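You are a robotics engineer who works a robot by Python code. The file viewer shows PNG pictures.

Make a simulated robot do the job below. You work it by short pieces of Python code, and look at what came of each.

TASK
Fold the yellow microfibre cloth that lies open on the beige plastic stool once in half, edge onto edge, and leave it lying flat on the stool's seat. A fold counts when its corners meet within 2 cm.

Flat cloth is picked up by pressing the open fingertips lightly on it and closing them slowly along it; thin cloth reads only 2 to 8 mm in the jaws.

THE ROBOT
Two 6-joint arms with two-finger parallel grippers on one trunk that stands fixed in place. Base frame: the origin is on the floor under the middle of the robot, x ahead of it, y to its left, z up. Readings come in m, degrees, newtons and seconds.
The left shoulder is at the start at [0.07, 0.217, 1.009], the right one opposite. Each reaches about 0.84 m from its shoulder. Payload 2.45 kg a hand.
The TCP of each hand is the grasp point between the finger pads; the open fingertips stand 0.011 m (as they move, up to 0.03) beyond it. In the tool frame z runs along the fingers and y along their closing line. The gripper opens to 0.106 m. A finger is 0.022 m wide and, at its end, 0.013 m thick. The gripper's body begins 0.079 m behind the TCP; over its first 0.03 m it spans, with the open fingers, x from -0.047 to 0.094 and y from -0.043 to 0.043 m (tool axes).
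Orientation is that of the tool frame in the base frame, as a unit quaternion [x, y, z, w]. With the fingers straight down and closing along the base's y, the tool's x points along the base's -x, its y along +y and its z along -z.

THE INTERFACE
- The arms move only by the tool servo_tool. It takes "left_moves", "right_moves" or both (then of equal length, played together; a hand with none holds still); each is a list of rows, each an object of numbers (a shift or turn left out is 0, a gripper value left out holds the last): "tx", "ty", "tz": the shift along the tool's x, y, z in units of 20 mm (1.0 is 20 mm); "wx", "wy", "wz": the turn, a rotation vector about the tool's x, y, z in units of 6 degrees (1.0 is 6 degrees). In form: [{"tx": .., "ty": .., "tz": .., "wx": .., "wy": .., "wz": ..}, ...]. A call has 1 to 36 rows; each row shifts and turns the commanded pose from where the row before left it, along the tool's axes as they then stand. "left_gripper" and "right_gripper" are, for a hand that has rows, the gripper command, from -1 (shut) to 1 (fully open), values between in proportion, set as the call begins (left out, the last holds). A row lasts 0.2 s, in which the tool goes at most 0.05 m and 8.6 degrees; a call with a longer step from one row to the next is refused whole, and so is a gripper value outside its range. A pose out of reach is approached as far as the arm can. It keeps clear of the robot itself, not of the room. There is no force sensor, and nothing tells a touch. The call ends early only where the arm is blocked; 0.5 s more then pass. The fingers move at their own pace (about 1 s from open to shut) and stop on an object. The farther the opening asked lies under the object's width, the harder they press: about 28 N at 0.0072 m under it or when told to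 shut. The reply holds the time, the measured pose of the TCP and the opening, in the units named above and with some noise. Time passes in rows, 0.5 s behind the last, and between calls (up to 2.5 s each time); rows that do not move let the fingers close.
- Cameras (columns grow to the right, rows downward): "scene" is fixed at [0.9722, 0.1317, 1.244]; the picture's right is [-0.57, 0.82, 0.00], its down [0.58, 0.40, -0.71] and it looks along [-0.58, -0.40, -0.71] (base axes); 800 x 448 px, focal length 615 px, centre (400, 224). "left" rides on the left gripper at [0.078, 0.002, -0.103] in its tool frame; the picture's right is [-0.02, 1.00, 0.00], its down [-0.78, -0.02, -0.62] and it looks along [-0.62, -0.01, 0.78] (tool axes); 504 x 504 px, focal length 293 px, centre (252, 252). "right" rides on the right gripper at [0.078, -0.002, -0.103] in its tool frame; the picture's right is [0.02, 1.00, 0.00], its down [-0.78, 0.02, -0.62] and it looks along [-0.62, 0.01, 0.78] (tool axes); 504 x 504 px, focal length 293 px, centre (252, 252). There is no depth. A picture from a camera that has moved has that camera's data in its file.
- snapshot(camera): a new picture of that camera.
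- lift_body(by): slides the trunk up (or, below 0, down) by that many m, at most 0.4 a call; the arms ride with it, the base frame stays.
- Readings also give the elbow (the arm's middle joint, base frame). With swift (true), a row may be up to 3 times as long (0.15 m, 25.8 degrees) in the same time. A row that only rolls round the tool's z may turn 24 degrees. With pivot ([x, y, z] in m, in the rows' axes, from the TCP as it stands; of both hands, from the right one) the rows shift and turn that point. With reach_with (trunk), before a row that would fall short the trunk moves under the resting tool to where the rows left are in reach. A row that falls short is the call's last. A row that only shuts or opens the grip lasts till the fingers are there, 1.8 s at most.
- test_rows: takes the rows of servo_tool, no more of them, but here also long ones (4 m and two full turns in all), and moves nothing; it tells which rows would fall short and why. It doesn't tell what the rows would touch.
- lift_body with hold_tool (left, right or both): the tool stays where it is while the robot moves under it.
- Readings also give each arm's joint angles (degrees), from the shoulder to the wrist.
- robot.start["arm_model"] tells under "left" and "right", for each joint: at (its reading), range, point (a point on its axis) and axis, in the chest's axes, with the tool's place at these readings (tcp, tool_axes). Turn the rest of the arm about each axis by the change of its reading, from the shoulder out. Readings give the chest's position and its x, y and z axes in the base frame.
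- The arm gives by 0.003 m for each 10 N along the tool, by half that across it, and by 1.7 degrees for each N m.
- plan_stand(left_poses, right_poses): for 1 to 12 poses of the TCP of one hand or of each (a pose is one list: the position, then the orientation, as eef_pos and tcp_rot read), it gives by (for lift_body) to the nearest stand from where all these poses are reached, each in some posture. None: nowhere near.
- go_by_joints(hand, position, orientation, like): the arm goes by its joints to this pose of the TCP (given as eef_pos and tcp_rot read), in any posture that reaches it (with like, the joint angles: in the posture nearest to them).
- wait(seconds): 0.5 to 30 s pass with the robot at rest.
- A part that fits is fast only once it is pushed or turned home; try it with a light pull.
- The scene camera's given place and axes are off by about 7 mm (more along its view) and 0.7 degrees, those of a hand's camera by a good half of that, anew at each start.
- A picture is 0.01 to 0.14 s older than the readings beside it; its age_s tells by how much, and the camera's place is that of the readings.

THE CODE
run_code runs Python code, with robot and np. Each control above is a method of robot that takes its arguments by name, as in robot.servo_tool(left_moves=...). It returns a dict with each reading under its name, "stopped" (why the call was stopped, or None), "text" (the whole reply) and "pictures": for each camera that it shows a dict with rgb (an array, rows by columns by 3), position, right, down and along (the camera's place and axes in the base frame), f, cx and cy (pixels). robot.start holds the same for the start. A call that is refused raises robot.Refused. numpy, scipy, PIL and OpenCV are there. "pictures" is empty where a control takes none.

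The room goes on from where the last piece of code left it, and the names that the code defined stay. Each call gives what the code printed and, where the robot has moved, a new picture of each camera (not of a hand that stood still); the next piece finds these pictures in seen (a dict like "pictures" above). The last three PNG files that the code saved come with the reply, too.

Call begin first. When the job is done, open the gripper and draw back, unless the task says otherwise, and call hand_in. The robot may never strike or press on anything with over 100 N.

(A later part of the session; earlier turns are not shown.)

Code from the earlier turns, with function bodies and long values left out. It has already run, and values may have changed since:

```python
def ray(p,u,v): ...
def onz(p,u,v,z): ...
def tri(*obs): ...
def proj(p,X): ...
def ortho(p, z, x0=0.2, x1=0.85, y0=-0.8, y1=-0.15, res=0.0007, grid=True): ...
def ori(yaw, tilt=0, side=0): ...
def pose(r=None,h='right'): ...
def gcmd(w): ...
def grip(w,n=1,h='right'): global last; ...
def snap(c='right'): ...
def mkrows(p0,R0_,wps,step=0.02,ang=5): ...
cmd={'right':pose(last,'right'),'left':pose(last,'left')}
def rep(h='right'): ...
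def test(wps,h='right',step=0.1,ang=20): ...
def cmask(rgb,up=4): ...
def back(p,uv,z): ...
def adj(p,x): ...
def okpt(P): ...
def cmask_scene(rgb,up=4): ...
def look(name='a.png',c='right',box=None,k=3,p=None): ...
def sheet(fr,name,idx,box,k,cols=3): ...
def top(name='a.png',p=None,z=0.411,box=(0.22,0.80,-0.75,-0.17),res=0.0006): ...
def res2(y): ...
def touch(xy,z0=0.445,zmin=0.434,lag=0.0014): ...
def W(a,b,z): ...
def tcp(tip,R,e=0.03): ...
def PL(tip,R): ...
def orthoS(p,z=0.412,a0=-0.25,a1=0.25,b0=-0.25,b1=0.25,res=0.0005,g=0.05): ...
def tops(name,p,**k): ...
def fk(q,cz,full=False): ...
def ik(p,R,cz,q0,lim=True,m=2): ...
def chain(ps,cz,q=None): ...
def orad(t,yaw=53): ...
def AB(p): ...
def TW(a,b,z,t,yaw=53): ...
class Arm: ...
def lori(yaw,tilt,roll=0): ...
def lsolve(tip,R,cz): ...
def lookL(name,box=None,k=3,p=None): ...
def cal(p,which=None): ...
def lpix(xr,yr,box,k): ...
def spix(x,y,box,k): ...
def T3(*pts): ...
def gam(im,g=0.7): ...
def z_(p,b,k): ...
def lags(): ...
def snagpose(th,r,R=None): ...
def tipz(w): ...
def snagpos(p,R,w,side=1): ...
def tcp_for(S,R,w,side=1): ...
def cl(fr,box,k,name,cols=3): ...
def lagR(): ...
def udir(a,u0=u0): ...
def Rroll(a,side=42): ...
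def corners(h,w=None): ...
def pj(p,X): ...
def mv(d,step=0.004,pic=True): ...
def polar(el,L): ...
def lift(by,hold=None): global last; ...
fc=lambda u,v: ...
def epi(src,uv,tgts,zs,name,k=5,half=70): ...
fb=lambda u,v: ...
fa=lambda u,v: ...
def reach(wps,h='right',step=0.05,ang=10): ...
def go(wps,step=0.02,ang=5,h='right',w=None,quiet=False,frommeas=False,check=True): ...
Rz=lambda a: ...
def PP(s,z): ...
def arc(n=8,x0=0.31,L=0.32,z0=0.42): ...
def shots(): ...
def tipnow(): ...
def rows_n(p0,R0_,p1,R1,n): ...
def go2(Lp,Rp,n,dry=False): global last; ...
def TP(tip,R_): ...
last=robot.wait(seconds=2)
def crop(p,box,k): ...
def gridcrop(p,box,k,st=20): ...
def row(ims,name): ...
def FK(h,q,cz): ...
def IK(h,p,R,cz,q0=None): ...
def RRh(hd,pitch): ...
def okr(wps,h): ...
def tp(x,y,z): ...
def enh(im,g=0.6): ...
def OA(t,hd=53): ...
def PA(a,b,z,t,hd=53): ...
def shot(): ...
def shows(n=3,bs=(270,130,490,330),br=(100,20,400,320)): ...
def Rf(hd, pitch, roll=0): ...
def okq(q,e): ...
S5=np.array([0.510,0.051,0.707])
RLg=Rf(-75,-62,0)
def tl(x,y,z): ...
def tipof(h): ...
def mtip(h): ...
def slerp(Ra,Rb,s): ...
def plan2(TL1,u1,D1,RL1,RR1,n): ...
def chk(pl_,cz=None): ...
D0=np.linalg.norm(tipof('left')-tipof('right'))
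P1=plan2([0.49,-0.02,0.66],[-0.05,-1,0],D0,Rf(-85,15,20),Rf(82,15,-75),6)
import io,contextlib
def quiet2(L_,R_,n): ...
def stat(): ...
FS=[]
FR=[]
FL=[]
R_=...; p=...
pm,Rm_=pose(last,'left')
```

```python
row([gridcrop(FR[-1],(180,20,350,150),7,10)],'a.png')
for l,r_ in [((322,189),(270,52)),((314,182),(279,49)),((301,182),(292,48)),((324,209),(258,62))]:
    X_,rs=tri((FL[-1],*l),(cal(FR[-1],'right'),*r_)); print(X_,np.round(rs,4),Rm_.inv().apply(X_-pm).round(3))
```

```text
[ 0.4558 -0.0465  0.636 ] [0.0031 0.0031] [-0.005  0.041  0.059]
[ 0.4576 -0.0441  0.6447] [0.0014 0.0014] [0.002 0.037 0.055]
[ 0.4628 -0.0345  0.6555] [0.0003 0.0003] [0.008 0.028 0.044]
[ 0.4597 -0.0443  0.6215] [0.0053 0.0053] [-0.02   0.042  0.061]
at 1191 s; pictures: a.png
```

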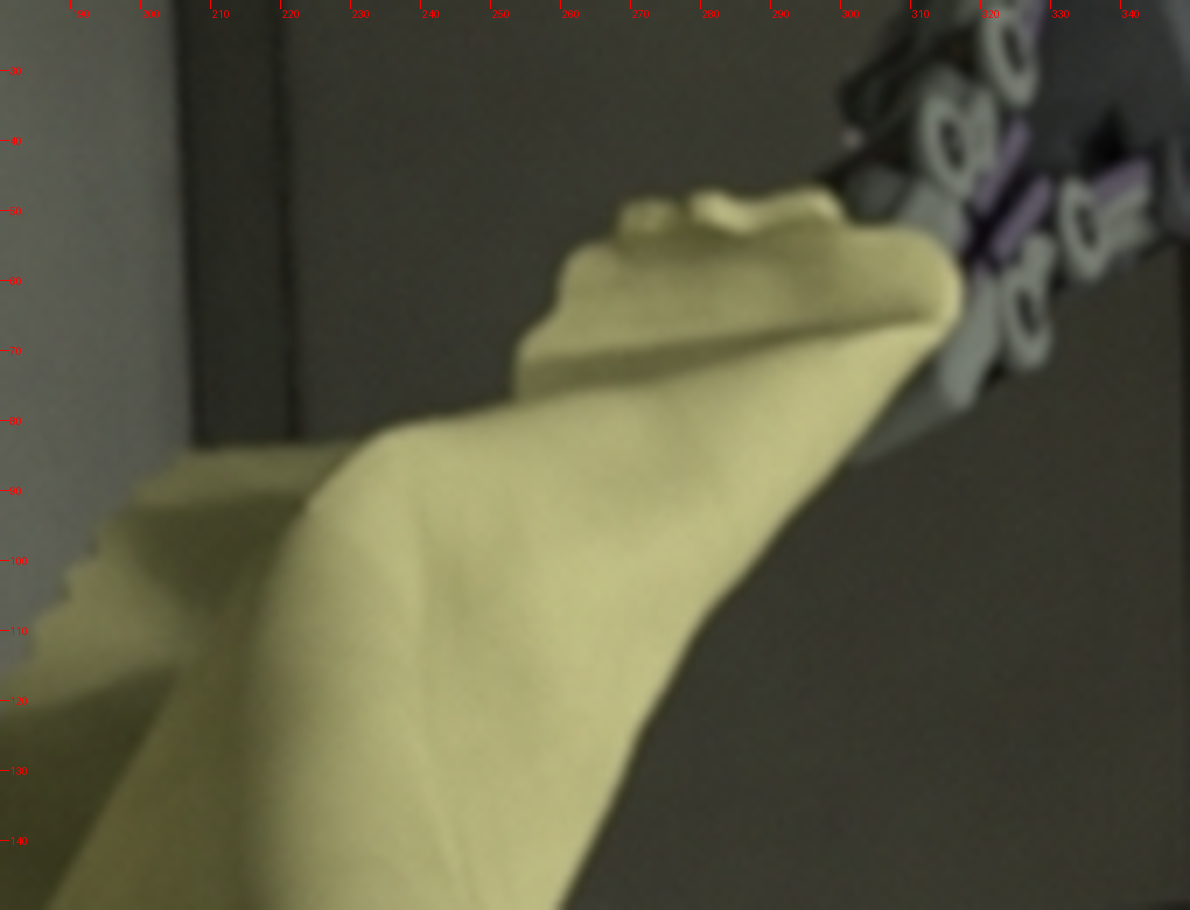

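```python
cz=0.89
def xhead(R_): v=R_.apply([1,0,0]); return round(np.degrees(np.arctan2(v[1],v[0]))),round(np.degrees(np.arcsin(v[2])))
for hd,pit,ro in [(70,45,-25),(70,35,-35),(60,45,-30),(60,35,-45),(55,30,-55),(70,55,-20)]:
    Rn=Rf(hd,pit,ro); s=f'{hd},{pit},{ro} xhead {xhead(Rn)} '
    for x in [0.50,0.56]:
      for dz in [-0.22,-0.14,-0.06]:
        best=None
        for y in np.arange(0.06,-0.16,-0.02):
            q,e,P=IK('right',np.array([x,y,cz+dz]),Rn,cz,np.array([30,-5,0,90,50,-100,90.]))
            if okq(q,e): best=round(y,2);break
        s+=f' x{x} dz{dz}:{best}'
    print(s)
for dz in [-0.46,-0.38,-0.30]:
    for hd in [-20,-40,-60]:
        s=f'L dz{dz} hd{hd}'
        for x in [0.46,0.54]:
            best=None
            for y in np.arange(-0.1,0.2,0.02):
                q,e,P=IK('left',np.array([x,y,cz+dz]),Rf(hd,0,0),cz,np.array([0,-5,0,70,90,-50,60.]))
                if okq(q,e): best=round(y,2);break
            s+=f' x{x}:{best} {q.round(0)}'
        print(s)
```

```text
70,45,-25 xhead (103, 40)  x0.5 dz-0.22:-0.04 x0.5 dz-0.14:-0.1 x0.5 dz-0.06:None x0.56 dz-0.22:-0.04 x0.56 dz-0.14:-0.04 x0.56 dz-0.06:None
70,35,-35 xhead (121, 42)  x0.5 dz-0.22:-0.02 x0.5 dz-0.14:-0.02 x0.5 dz-0.06:-0.06 x0.56 dz-0.22:-0.02 x0.56 dz-0.14:-0.02 x0.56 dz-0.06:-0.02
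60,45,-30 xhead (99, 38)  x0.5 dz-0.22:-0.06 x0.5 dz-0.14:-0.1 x0.5 dz-0.06:None x0.56 dz-0.22:-0.06 x0.56 dz-0.14:-0.06 x0.56 dz-0.06:None
60,35,-45 xhead (120, 35)  x0.5 dz-0.22:-0.04 x0.5 dz-0.14:-0.04 x0.5 dz-0.06:-0.06 x0.56 dz-0.22:-0.04 x0.56 dz-0.14:-0.04 x0.56 dz-0.06:-0.04
55,30,-55 xhead (126, 30)  x0.5 dz-0.22:-0.04 x0.5 dz-0.14:-0.06 x0.5 dz-0.06:-0.06 x0.56 dz-0.22:-0.04 x0.56 dz-0.14:-0.04 x0.56 dz-0.06:-0.04
70,55,-20 xhead (94, 33)  x0.5 dz-0.22:None x0.5 dz-0.14:None x0.5 dz-0.06:None x0.56 dz-0.22:-0.06 x0.56 dz-0.14:None x0.56 dz-0.06:None
L dz-0.46 hd-20 x0.46:0.1 [-22.  -7.   0.  85. 136. -33.  32.] x0.54:0.08 [ -8.  -9.   0.  72. 135. -30.  32.]
L dz-0.46 hd-40 x0.46:0.02 [-16.  -9.   0.  79. 110. -45.  51.] x0.54:0.0 [ -0. -10.   0.  64. 111. -43.  50.]
L dz-0.46 hd-60 x0.46:-0.04 [ -5.  -9.   0.  69.  96. -60.  60.] x0.54:-0.06 [ 13. -10.   0.  47. 100. -58.  55.]
L dz-0.38 hd-20 x0.46:0.12 [-29.  -5.   0. 105. 117. -26.  55.] x0.54:0.1 [-15.  -8.   0.  94. 108. -23.  62.]
L dz-0.38 hd-40 x0.46:0.04 [-22.  -8.   0. 100.  96. -43.  72.] x0.54:0.02 [ -7. -10.   0.  87.  92. -41.  74.]
L dz-0.38 hd-60 x0.46:-0.02 [-12.  -9.   0.  91.  87. -61.  78.] x0.54:-0.04 [  4. -10.   0.  74.  87. -58.  77.]
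L dz-0.3 hd-20 x0.46:0.12 [-33.  -9.   0. 122.  86. -25.  87.] x0.54:0.12 [-17.  -6.   0. 111.  75. -23. 100.]
L dz-0.3 hd-40 x0.46:0.06 [-25.  -6.   0. 117.  83. -43.  93.] x0.54:0.04 [-10.  -9.   0. 104.  77. -42.  96.]
L dz-0.3 hd-60 x0.46:0.0 [-14.  -7.   0. 108.  81. -62.  95.] x0.54:-0.02 [  2.  -9.   0.  92.  79. -60.  94.]
at 1191 s; pictures: none, as the robot has not moved
```

```python
p,R_=cmd['right']; go([(p+np.array([0,0.012,0]),R_)],quiet=True,step=0.004)
lift(0.17)
cz=last['chest position'][2]
RI=Rf(70,38,-28); TRi=np.array([0.55,-0.035,cz-0.17])+RI.apply([0,0,0.03])
u=np.array([0.10,-0.55,0.83]); u/=np.linalg.norm(u)
P1=plan2(TRi-0.228*u,u,0.228,Rf(-72,-30,0),RI,6); chk(P1)
```

```text
lifted 0.16810000000000003 None
left pos [0.4873 0.0102 0.8385] err [-0.1744  1.3325  2.6354] rot err [-0.4 -0.   0.4] w 0.0029 J [12.5, 0.8, 0.0, 104.2, 75.5, -91.6, 97.1] elb [0.1634, 0.2197, 0.7754] chest 1.0581 stop None
right pos [ 0.4703 -0.284   0.8405] err [-3.9885 -1.7333  4.6354] rot err [-0.1 -0.1  0.1] w 0.0023 J [5.7, 54.4, 0.0, 88.2, 128.6, -85.0, 21.0] elb [0.1159, -0.4581, 0.8902] chest 1.0581 stop None
True [ 11.   5.   0.  96.  87. -86.  90.] True [  8.  51.   0.  93. 121. -80.  37.]
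True [ 10.   8.   0.  86.  98. -83.  81.] True [ 11.  48.   0. 100. 112. -77.  55.]
True [ 11.  10.   0.  74. 108. -84.  73.] True [ 15.  39.   0. 105.  98. -80.  74.]
True [ 15.  10.   0.  58. 117. -89.  64.] True [ 21.  27.   0. 108.  82. -88.  90.]
True [ 24.   9.   0.  34. 122. -97.  55.] True [ 26.  11.   0. 108.  64. -98. 102.]
False [  32.    9.    0.   11.  126. -102.   47.] True [  30.   -5.    0.  105.   45. -105.  108.]
at 1198 s; pictures: scene, right, left
```

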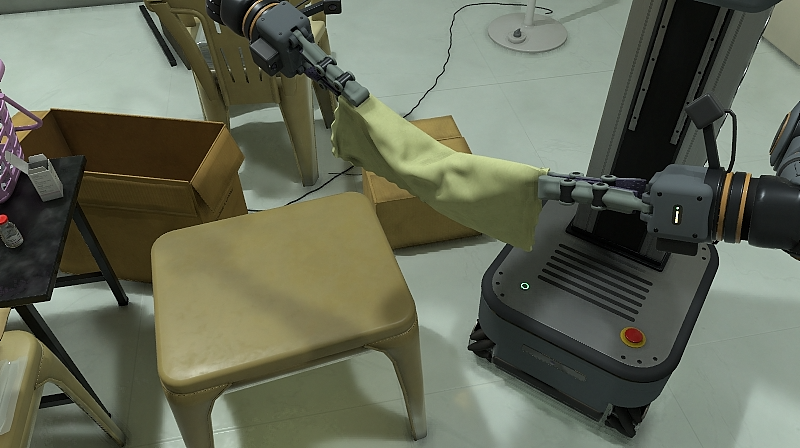

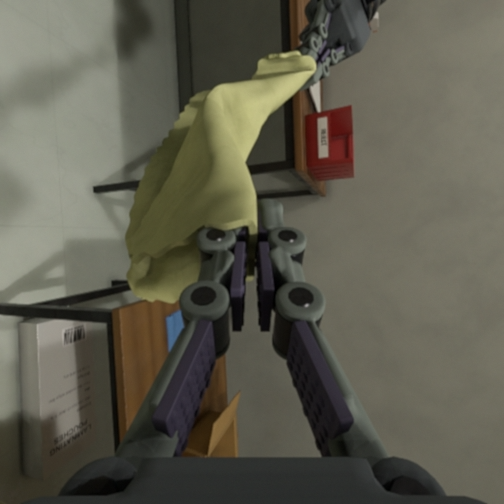

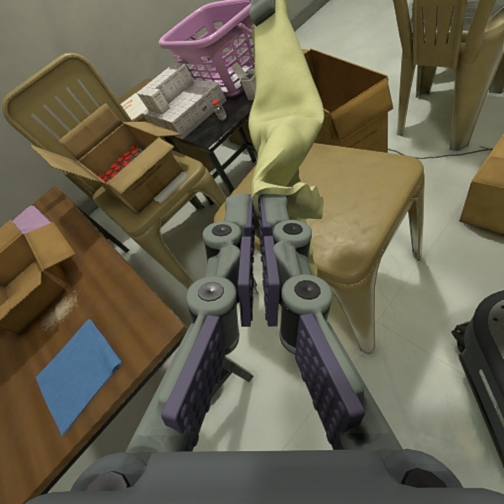

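```python
u=np.array([0.15,-0.35,0.92]); u/=np.linalg.norm(u)
P1=plan2(TRi-0.228*u,u,0.228,Rf(-62,-10,0),RI,6); chk(P1)
for L_,R_ in P1:
    quiet2(L_,R_,8); stat()
grip(0.03,2,'left')
p,R_=cmd['left']
go([(p+np.array([-0.03,0.05,-0.03]),R_),(np.array([0.42,0.16,0.66]),Rf(-45,-10,0))],h='left',step=0.012,w=0.06)
robot.wait(seconds=10); FS=[];FR=[];FL=[]; shot()
row([gridcrop(FS[-1],(430,80,680,420),3),gridcrop(FL[-1],(130,0,380,340),3)],'a.png')
```

```text
True [  9.   4.   0.  99.  81. -85.  93.] True [  9.  52.   0.  92. 122. -81.  37.]
True [  6.   6.   0.  95.  88. -79.  88.] True [ 12.  49.   0.  99. 114. -78.  54.]
True [  4.   8.   0.  89.  95. -75.  82.] True [ 17.  41.   0. 104. 100. -80.  74.]
True [  3.   8.   0.  81. 103. -72.  75.] True [ 22.  28.   0. 107.  83. -88.  91.]
True [  3.   8.   0.  73. 110. -71.  69.] True [ 27.  12.   0. 108.  65. -98. 102.]
True [  5.   8.   0.  62. 118. -72.  62.] True [  30.   -5.    0.  105.   45. -105.  108.]
D 0.2362 cmdD 0.2329 w 0.0029 0.0023 None
D 0.2355 cmdD 0.2319 w 0.0029 0.0023 None
D 0.2356 cmdD 0.2309 w 0.0016 0.0023 None
D 0.2353 cmdD 0.23 w 0.0011 0.0023 None
D 0.2334 cmdD 0.229 w 0.0027 0.0023 None
D 0.2319 cmdD 0.228 w 0.0008 0.0023 None
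left pos [0.417 0.16  0.662] err [-3.  0.  2.] rot err [-0.6  0.2  0.1] w 0.0602 J [-23.4, 16.2, 0.0, 88.5, 139.4, -56.3, 51.2] elb [-0.0187, 0.2973, 0.7846] chest 1.059 stop None
at 1231 s; pictures: scene, right, left, a.png
```

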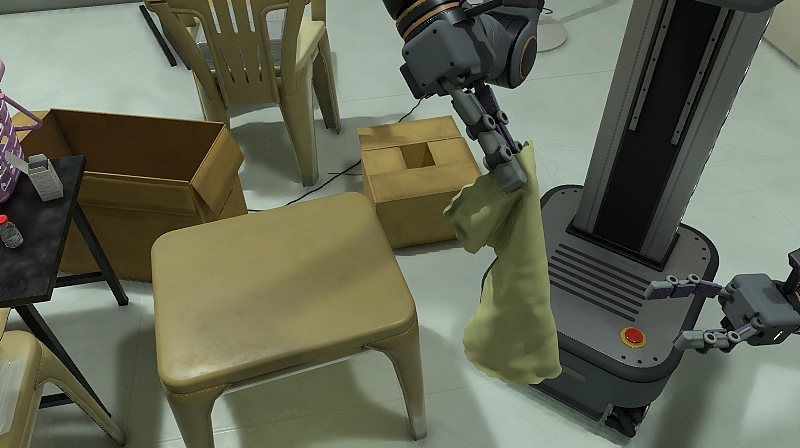

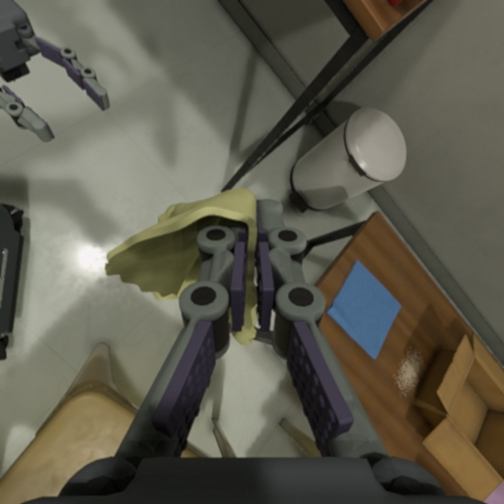

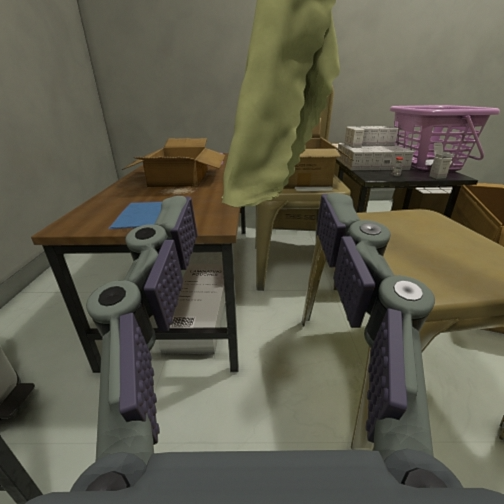

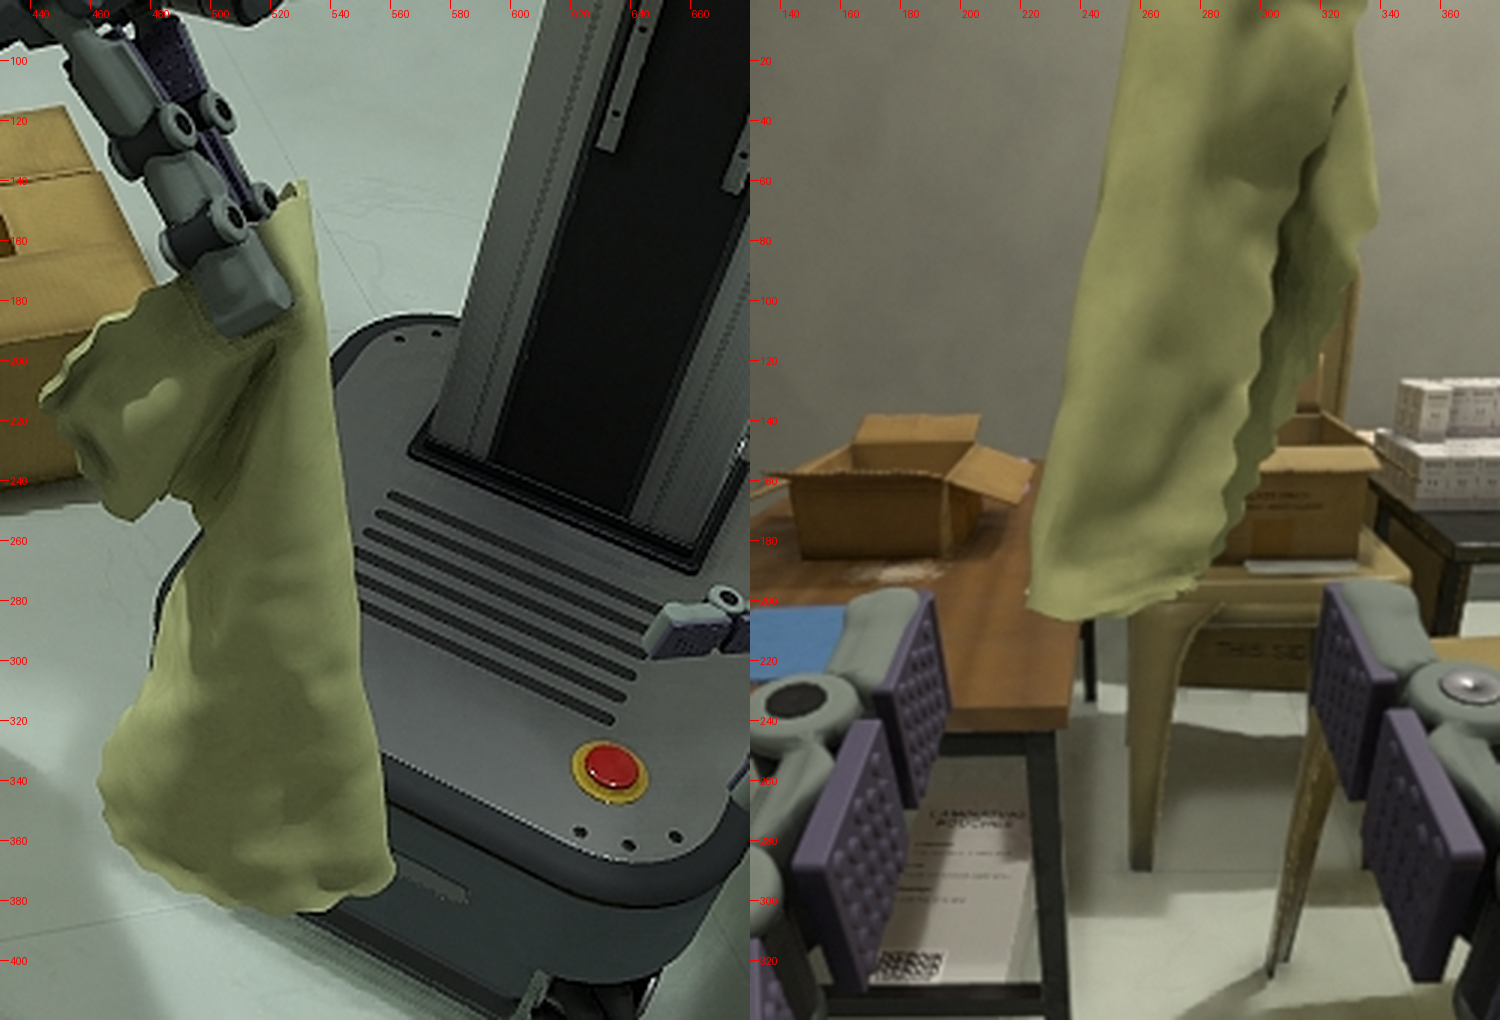

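```python
VL=[];VS=[]
for p,R_ in [((0.44,0.09,0.61),Rf(-40,-15,0)),((0.50,0.09,0.63),Rf(-70,-10,0))]:
    wps=[(np.array(p),R_)]
    t=reach(wps,'left'); print(t[:150])
    if 'every' in t:
        go(wps,h='left',step=0.012,ang=4); robot.wait(seconds=2); VL.append(snap('left')); VS.append(snap('scene'))
row([gridcrop(p,(130,0,380,280),3,10) for p in VL],'a.png')
```

```text
every row is in reach
left pos [0.4384 0.0893 0.6123] err [-1.6 -0.7  2.3] rot err [-0.4  0.1  0.5] w 0.0602 J [-13.9, 0.8, 0.0, 69.1, 136.9, -62.8, 36.6] elb [0.0273, 0.2232, 0.765] chest 1.059 stop None
every row is in reach
left pos [0.4995 0.0908 0.6319] err [-0.5  0.8  1.9] rot err [-0.3  0.1  0.3] w 0.0602 J [11.5, 8.0, 0.0, 49.1, 115.1, -82.8, 58.6] elb [0.1579, 0.2603, 0.7772] chest 1.0598 stop None
at 1239 s; pictures: scene, left, a.png
```

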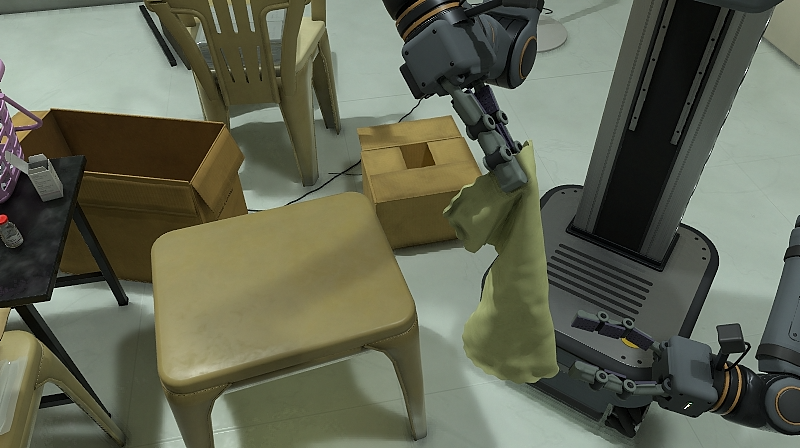

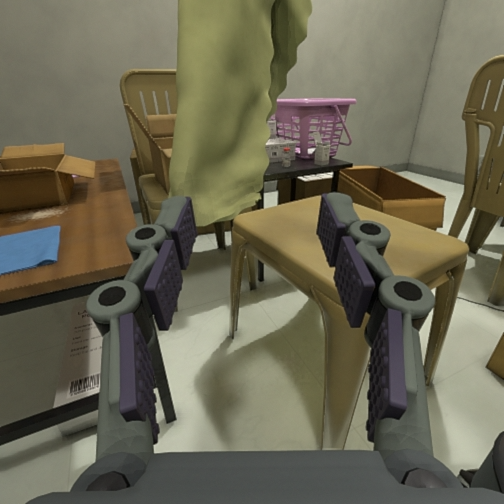

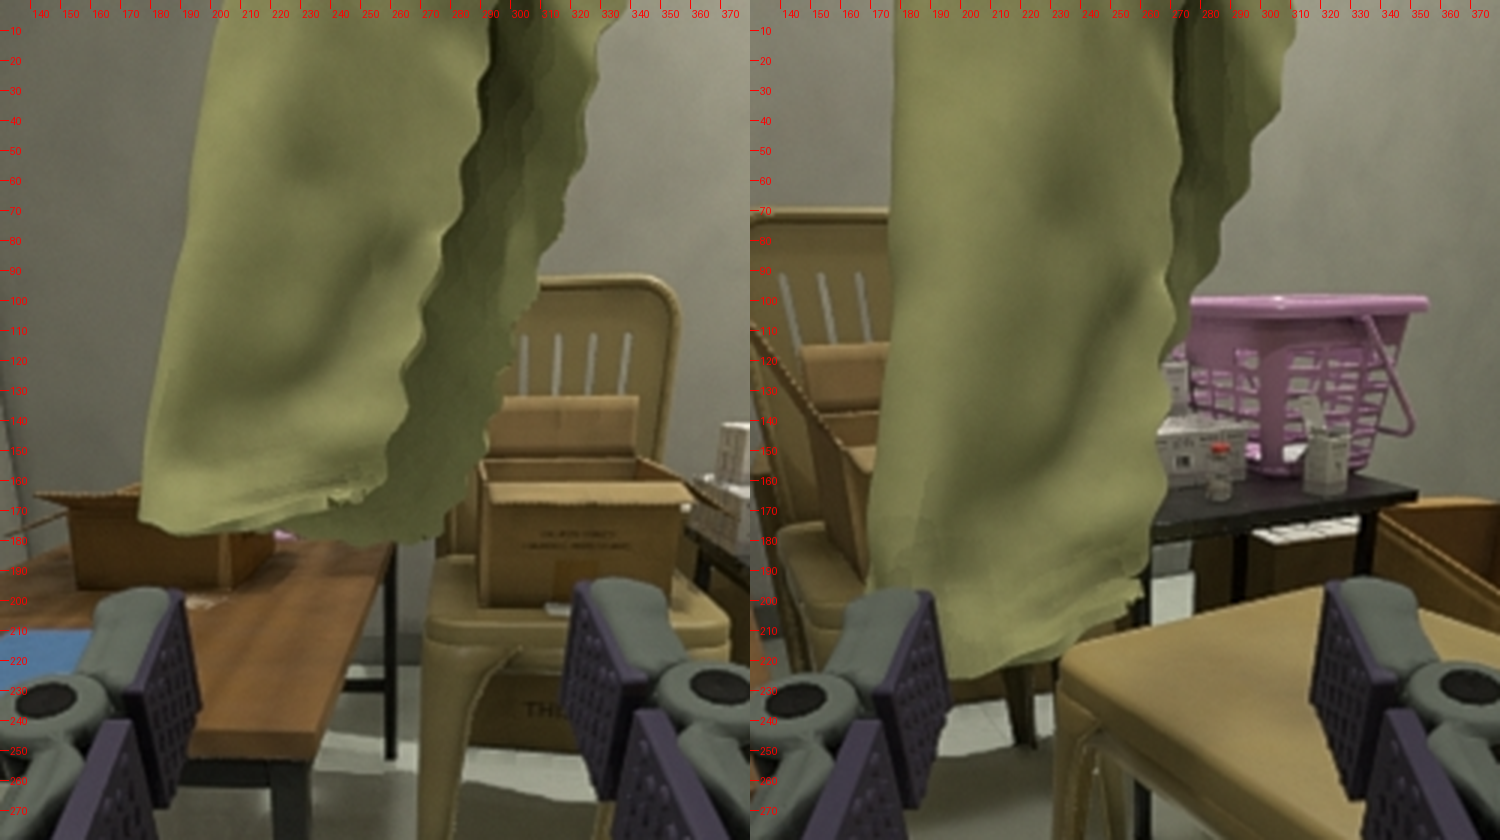

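```python
for k,(b,c) in {'K3':[(243,166),(257,200)],'K3b':[(257,160),(261,187)],'sc1':[(265,137),(267,163)],'sc2':[(271,113),(270,138)],'n2':[(276,78),(267,92)],'lip':[(210,175),(225,216)],'keelb':[(190,178),(198,226)]}.items():
    X_,rs=tri((VL[0],*b),(VL[1],*c)); print(k,X_.round(4),np.round(rs[0],4),pj(cal(VS[1],'scene'),X_).round(0))
print(mtip('right'))
row([gridcrop(VS[1],(450,280,600,400),6,10)],'a.png')
```

```text
K3 [0.5161 0.0324 0.6327] 0.0003 [[548. 334.]]
K3b [0.5191 0.0164 0.6359] 0.0002 [[535. 328.]]
sc1 [0.5166 0.0109 0.6513] 0.0005 [[534. 317.]]
sc2 [0.5161 0.0058 0.6667] 0.0012 [[532. 307.]]
n2 [ 0.5223 -0.005   0.6915] 0.0002 [[524. 293.]]
lip [0.5291 0.0523 0.6275] 0.0001 [[559. 352.]]
keelb [0.5417 0.0623 0.6243] 0.0007 [[562. 365.]]
[ 0.5514 -0.017   0.875 ]
at 1239 s; pictures: a.png
```

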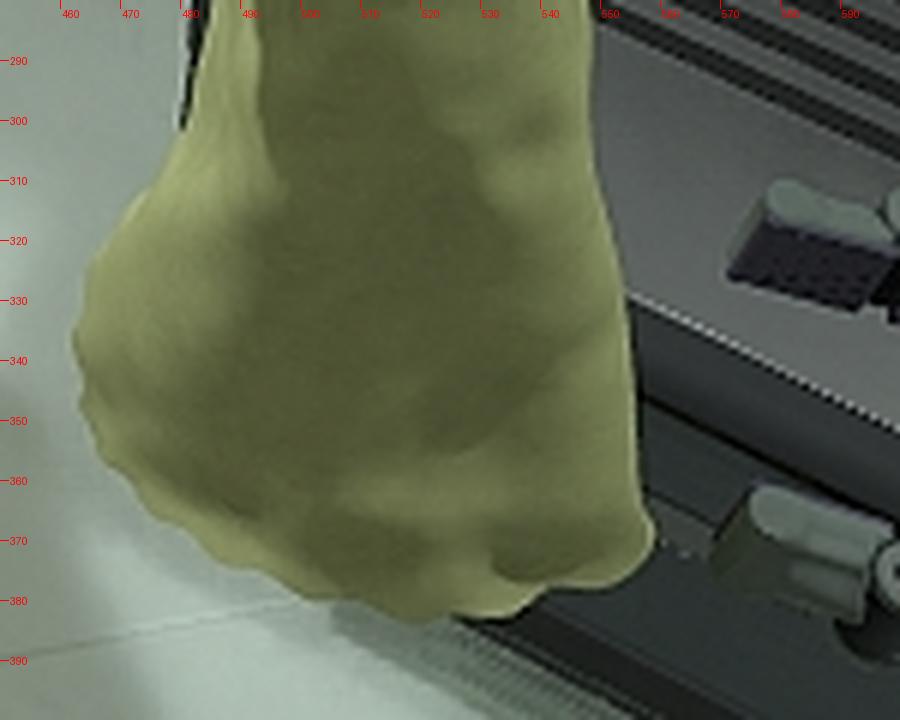

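```python
go([(np.array([0.45,0.16,0.70]),Rf(-72,-25,0))],h='left',step=0.015,ang=4,quiet=True)
wps=[(np.array([0.53,-0.03,0.93]),Rf(75,30,-55)),(np.array([0.50,-0.02,0.98]),Rf(80,26,-85))]
go(wps,step=0.006,ang=2)
lift(-0.17,'both')
go([(np.array([0.46,0.12,0.64]),Rf(-75,-55,0))],h='left',step=0.015,ang=4)
robot.wait(seconds=12); shot()
row([gridcrop(FS[-1],(450,40,680,340),3),gridcrop(FL[-1],(130,0,380,300),3)],'a.png')
```

```text
right pos [ 0.4942 -0.0214  0.9842] err [-5.8 -1.4  4.2] rot err [-0.2 -0.1  0.2] w 0.0023 J [33.4, -0.6, 0.0, 113.6, 66.8, -106.9, 60.6] elb [0.2566, -0.2129, 0.8272] chest 1.0598 stop None
lifted -0.17080000000000006 None
left pos [0.45   0.1585 0.7022] err [ 0.  -1.5  2.2] rot err [-0.3  0.3  0.2] w 0.0602 J [-8.1, 29.1, 0.0, 101.1, 145.4, -67.9, 81.3] elb [0.0658, 0.3616, 0.6307] chest 0.889 stop None
right pos [ 0.4943 -0.0215  0.9844] err [-5.7 -1.5  4.4] rot err [-0.3  0.   0.5] w 0.0023 J [62.5, -0.5, 0.0, 102.7, 73.2, -113.0, 78.8] elb [0.3476, -0.2135, 0.7784] chest 0.889 stop None
left pos [0.4597 0.1178 0.6424] err [-0.3 -2.2  2.4] rot err [-0.1  0.2  0.6] w 0.0602 J [5.5, 2.8, 0.0, 65.9, 148.9, -97.3, 67.7] elb [0.1276, 0.2333, 0.5978] chest 0.889 stop None
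at 1266 s; pictures: scene, right, left, a.png
```

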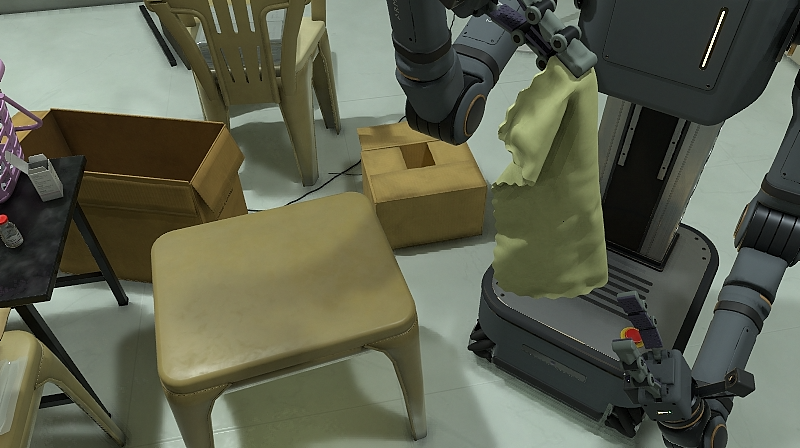

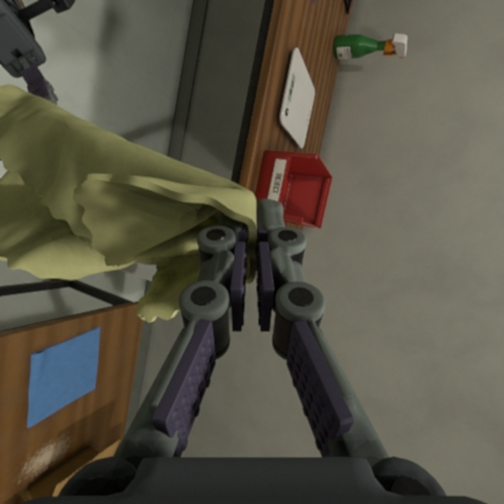

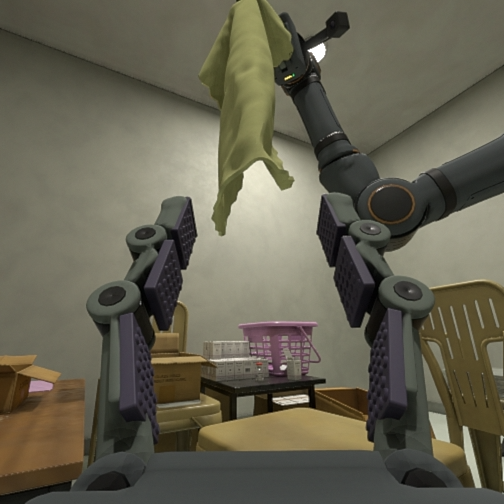

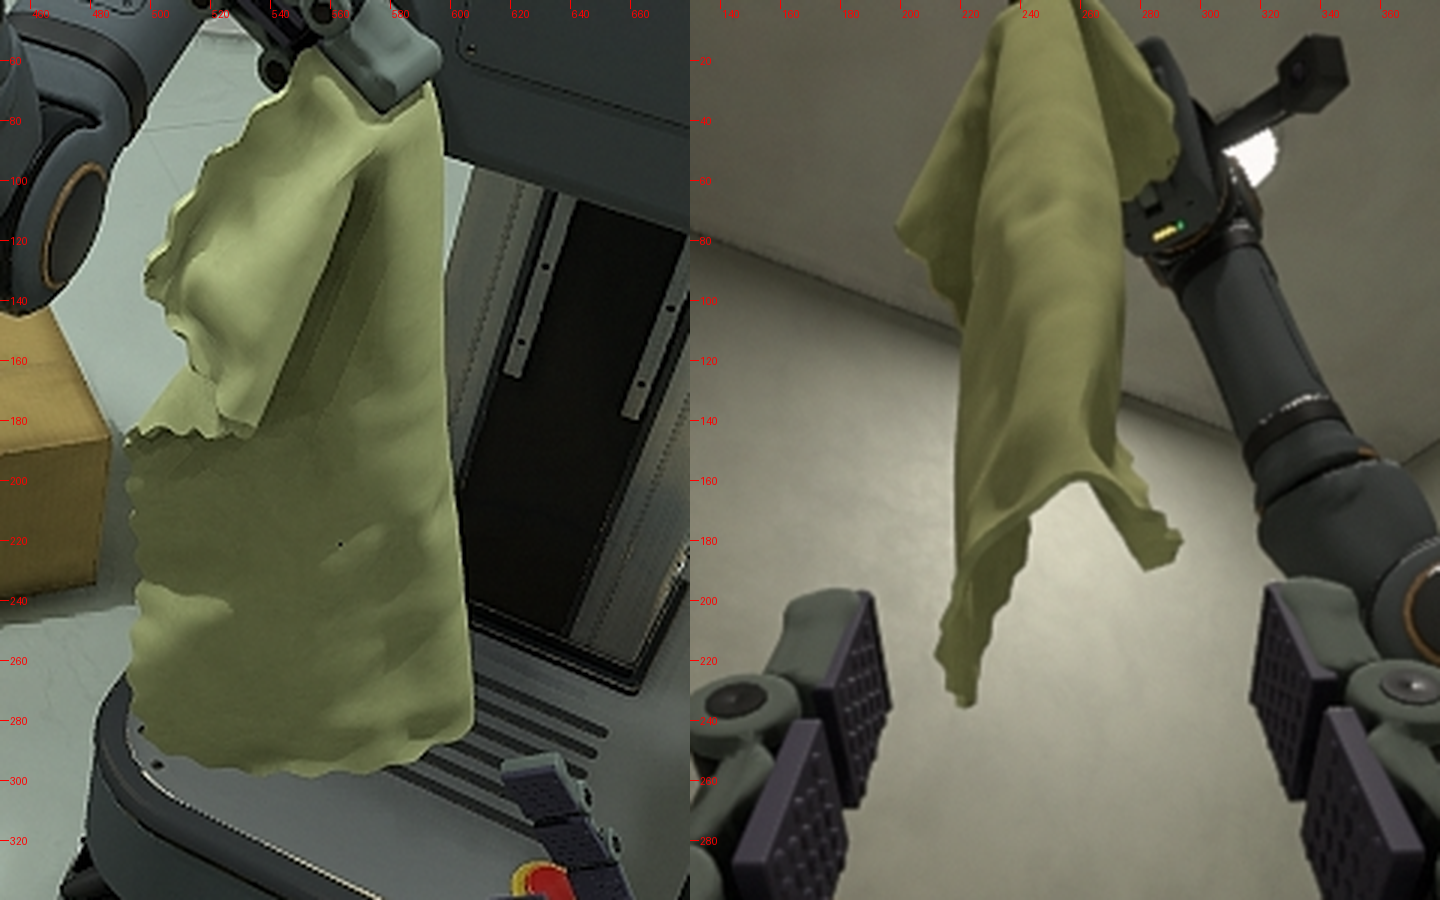

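```python
go([tl(0,-0.02,-0.055)],h='left',step=0.012,ang=4,w=0.06,quiet=True)
robot.wait(seconds=5); VL=[snap('left')];VS=[snap('scene')]
go([tl(0,0.04,-0.055)],h='left',step=0.012,ang=4,quiet=True)
robot.wait(seconds=1); VL.append(snap('left'));VS.append(snap('scene'))
row([gridcrop(VL[0],(240,90,400,260),5,10),gridcrop(VL[1],(160,90,320,260),5,10)],'a.png')
```

```text
at 1275 s; pictures: scene, left, a.png
```

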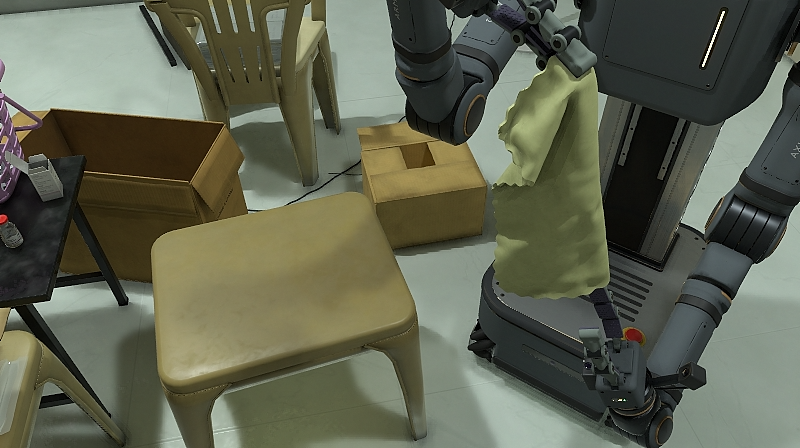

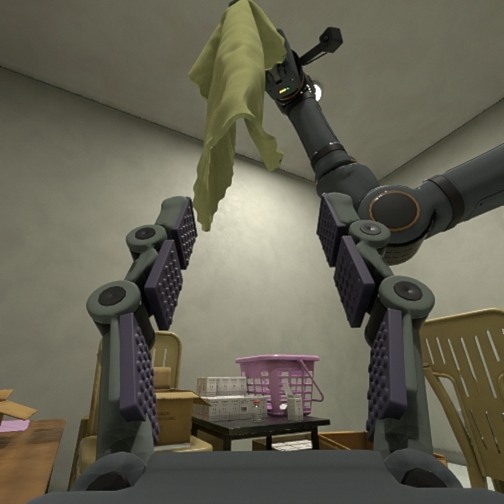

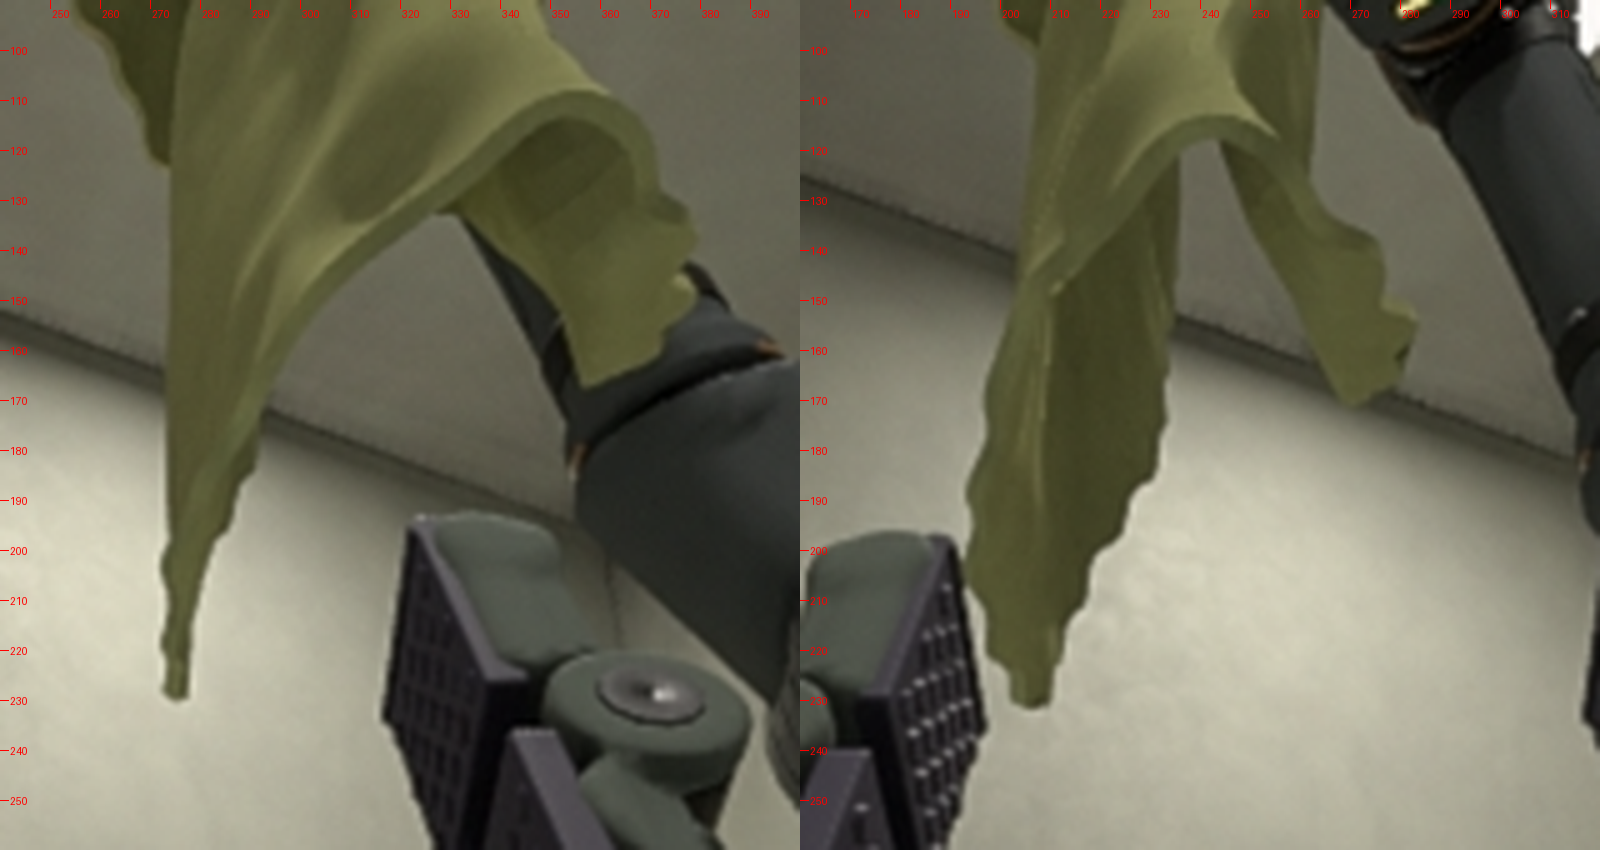

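```python
pts={'K4':[(275,229),(206,231)],'p1':[(283,182),(207,189)],'p2':[(299,150),(208,155)],'p3':[(322,130),(220,135)],'keel':[(354,110),(242,115)],'q1':[(368,129),(262,132)],'q2':[(379,137),(275,140)],'K3':[(378,148),(282,154)],'K3b':[(372,161),(281,164)],'root':[(357,167),(270,171)],'up':[(350,147),(258,151)]}
E3={};prev=None;L=0
for k,(b,c) in pts.items():
    X_,rs=tri((VL[0],*b),(VL[1],*c)); E3[k]=X_
    if prev is not None: L+=np.linalg.norm(X_-prev)
    prev=X_
    print(k,X_.round(4),np.round(rs[0],4),'tool',RLg.inv().apply(X_-S5).round(4),'L',round(L,3), pj(cal(VS[1],'scene'),X_).round(0))
```

```text
K4 [ 0.5293 -0.0151  0.6981] 0.0009 tool [-0.065  -0.0015  0.0245] L 0 [[514. 289.]]
p1 [0.5146 0.0184 0.7181] 0.0026 tool [-0.0237  0.004   0.0252] L 0.042 [[549. 282.]]
p2 [0.4973 0.0538 0.7157] 0.0014 tool [0.0094 0.0115 0.0049] L 0.081 [[585. 287.]]
p3 [0.4817 0.0706 0.712 ] 0.0011 tool [ 0.0255  0.0222 -0.0079] L 0.104 [[604. 287.]]
keel [0.4643 0.0815 0.7103] 0.0009 tool [ 0.038   0.0362 -0.0165] L 0.125 [[619. 282.]]
q1 [0.4567 0.068  0.7085] 0.0005 tool [ 0.0274  0.0471 -0.0128] L 0.141 [[609. 274.]]
q2 [0.4506 0.0616 0.7069] 0.0006 tool [ 0.0226  0.0546 -0.0121] L 0.15 [[606. 269.]]
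K3 [0.4493 0.0466 0.7105] 0.0016 tool [ 0.0117  0.0598 -0.0023] L 0.165 [[594. 261.]]
K3b [0.452  0.0361 0.7107] 0.0008 tool [0.0022 0.0599 0.003 ] L 0.176 [[585. 258.]]
root [0.461  0.0297 0.7124] 0.0012 tool [-0.0044  0.0528  0.0085] L 0.187 [[577. 260.]]
up [0.4652 0.0458 0.7171] 0.001 tool [0.0106 0.0446 0.0058] L 0.204 [[590. 265.]]
at 1275 s; pictures: none, as the robot has not moved
```

```python
RLi=Rf(-90,-58,0); Ci=np.array([0.457,0.043,0.711])
def ti(x,y,z,dz=0): return (Ci+RLi.apply([x,y,z-0.03])+np.array([0,0,dz]),RLi)
print(reach([ti(0,0,-0.04),ti(0,0,0.025)],'left'))
go([ti(0,0,-0.04)],h='left',step=0.01,ang=4,w=0.032,quiet=True)
fr=[]
for z in [-0.012,0.008,0.024]:
    go([ti(0,0,z)],h='left',step=0.005,quiet=True); robot.wait(seconds=0.5); fr.append(snap('left'))
rep('left')
row([enh(gridcrop(p,(170,110,340,330),3,10),0.7) for p in fr],'a.png')
```

```text
every row is in reach
left pos [0.4568 0.0444 0.7088] err [-0.2    -1.7795  2.8883] rot err [-0.2  0.2  0.6] w 0.032 J [7.9, -7.9, 0.0, 73.5, 140.2, -95.7, 83.2] elb [0.1394, 0.1741, 0.6024] chest 0.8893 stop None
at 1282 s; pictures: scene, left, a.png
```

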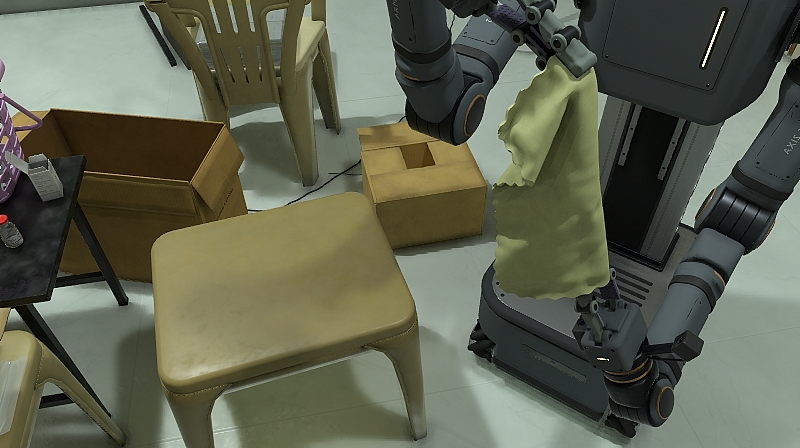

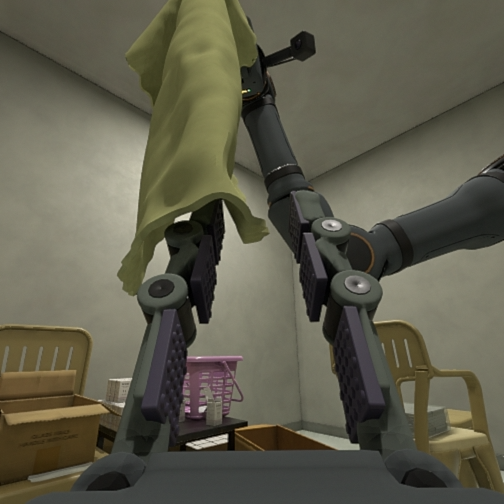

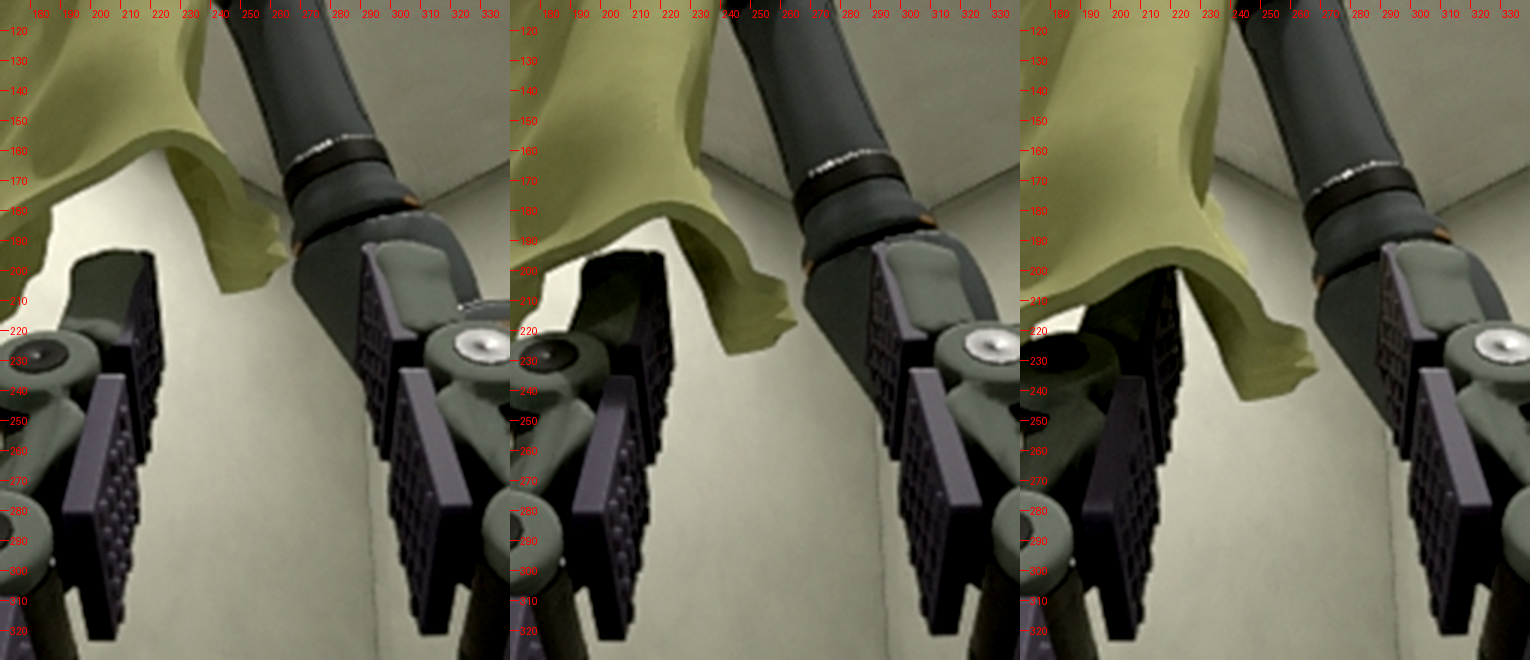

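```python
go([ti(0.002,-0.003,0.030)],h='left',step=0.004,quiet=True)
fr=[]
for w,dz in [(0.018,0),(0.012,-0.002),(0.007,-0.005),(0.003,-0.008)]:
    go([ti(0.002,-0.003,0.030,dz)],h='left',step=0.001,quiet=True,w=w); fr.append(snap('left')); print(last['left_gripper_width'])
row([enh(gridcrop(p,(190,130,320,310),3,10),0.7) for p in fr],'a.png')
```

```text
0.0178
0.01
0.0037
0.0027
at 1303 s; pictures: scene, left, a.png
```

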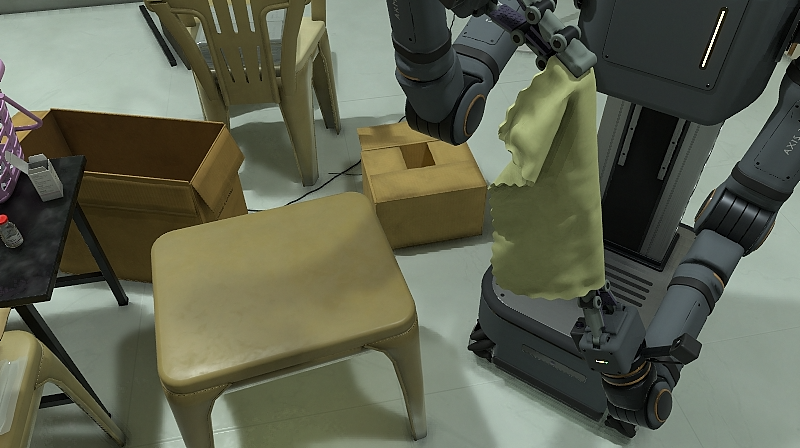

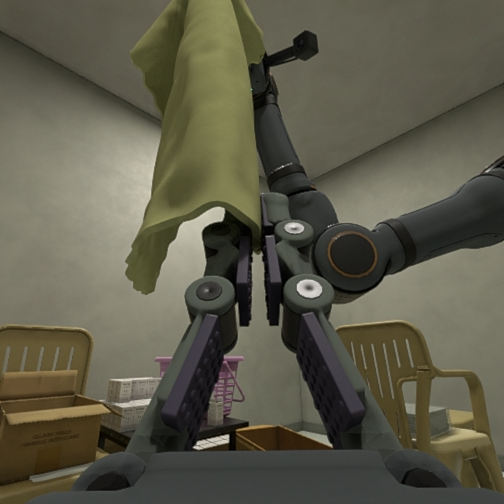

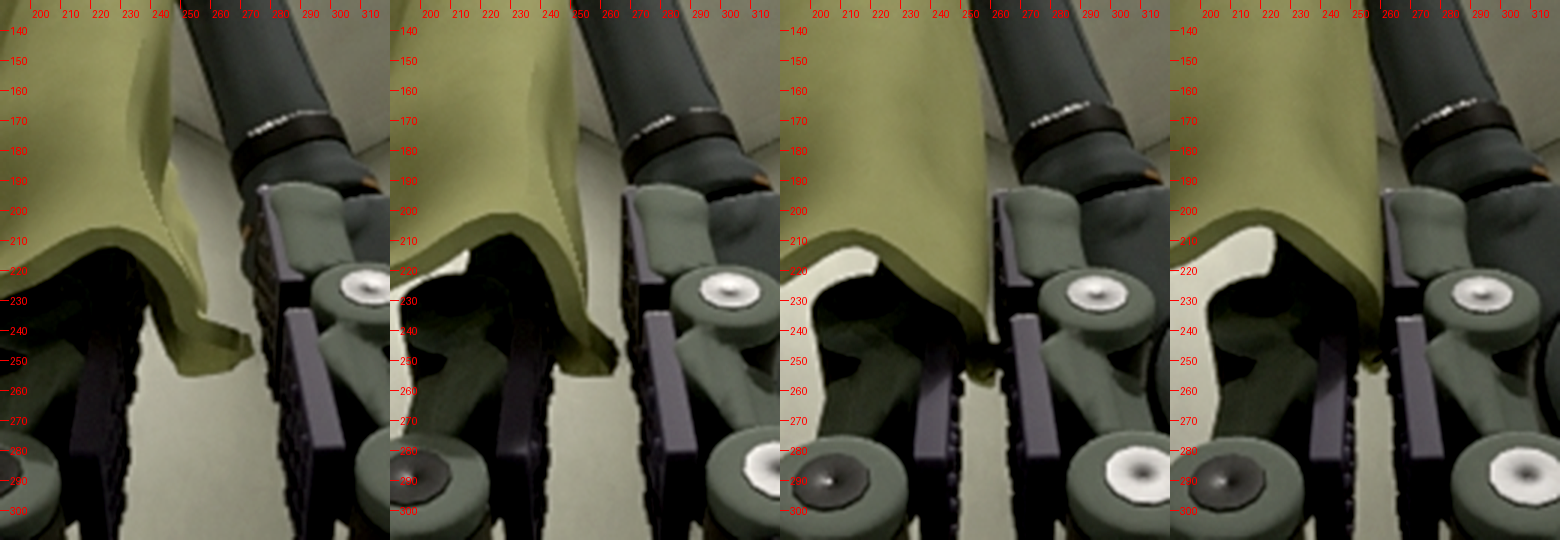

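```python
grip(0.026,2,'left')
go([ti(0.002,-0.003,-0.03,-0.008)],h='left',step=0.006,quiet=True,w=0.05)
go([tl(0,-0.02,-0.055)],h='left',step=0.012,ang=4,w=0.06,quiet=True)
robot.wait(seconds=6); VL=[snap('left')];VS=[snap('scene')]
go([tl(0,0.04,-0.055)],h='left',step=0.012,ang=4,quiet=True)
robot.wait(seconds=1); VL.append(snap('left'));VS.append(snap('scene'))
row([gridcrop(VL[0],(240,90,400,260),5,10),gridcrop(VL[1],(160,90,320,260),5,10)],'a.png')
```

```text
at 1318 s; pictures: scene, left, a.png
```

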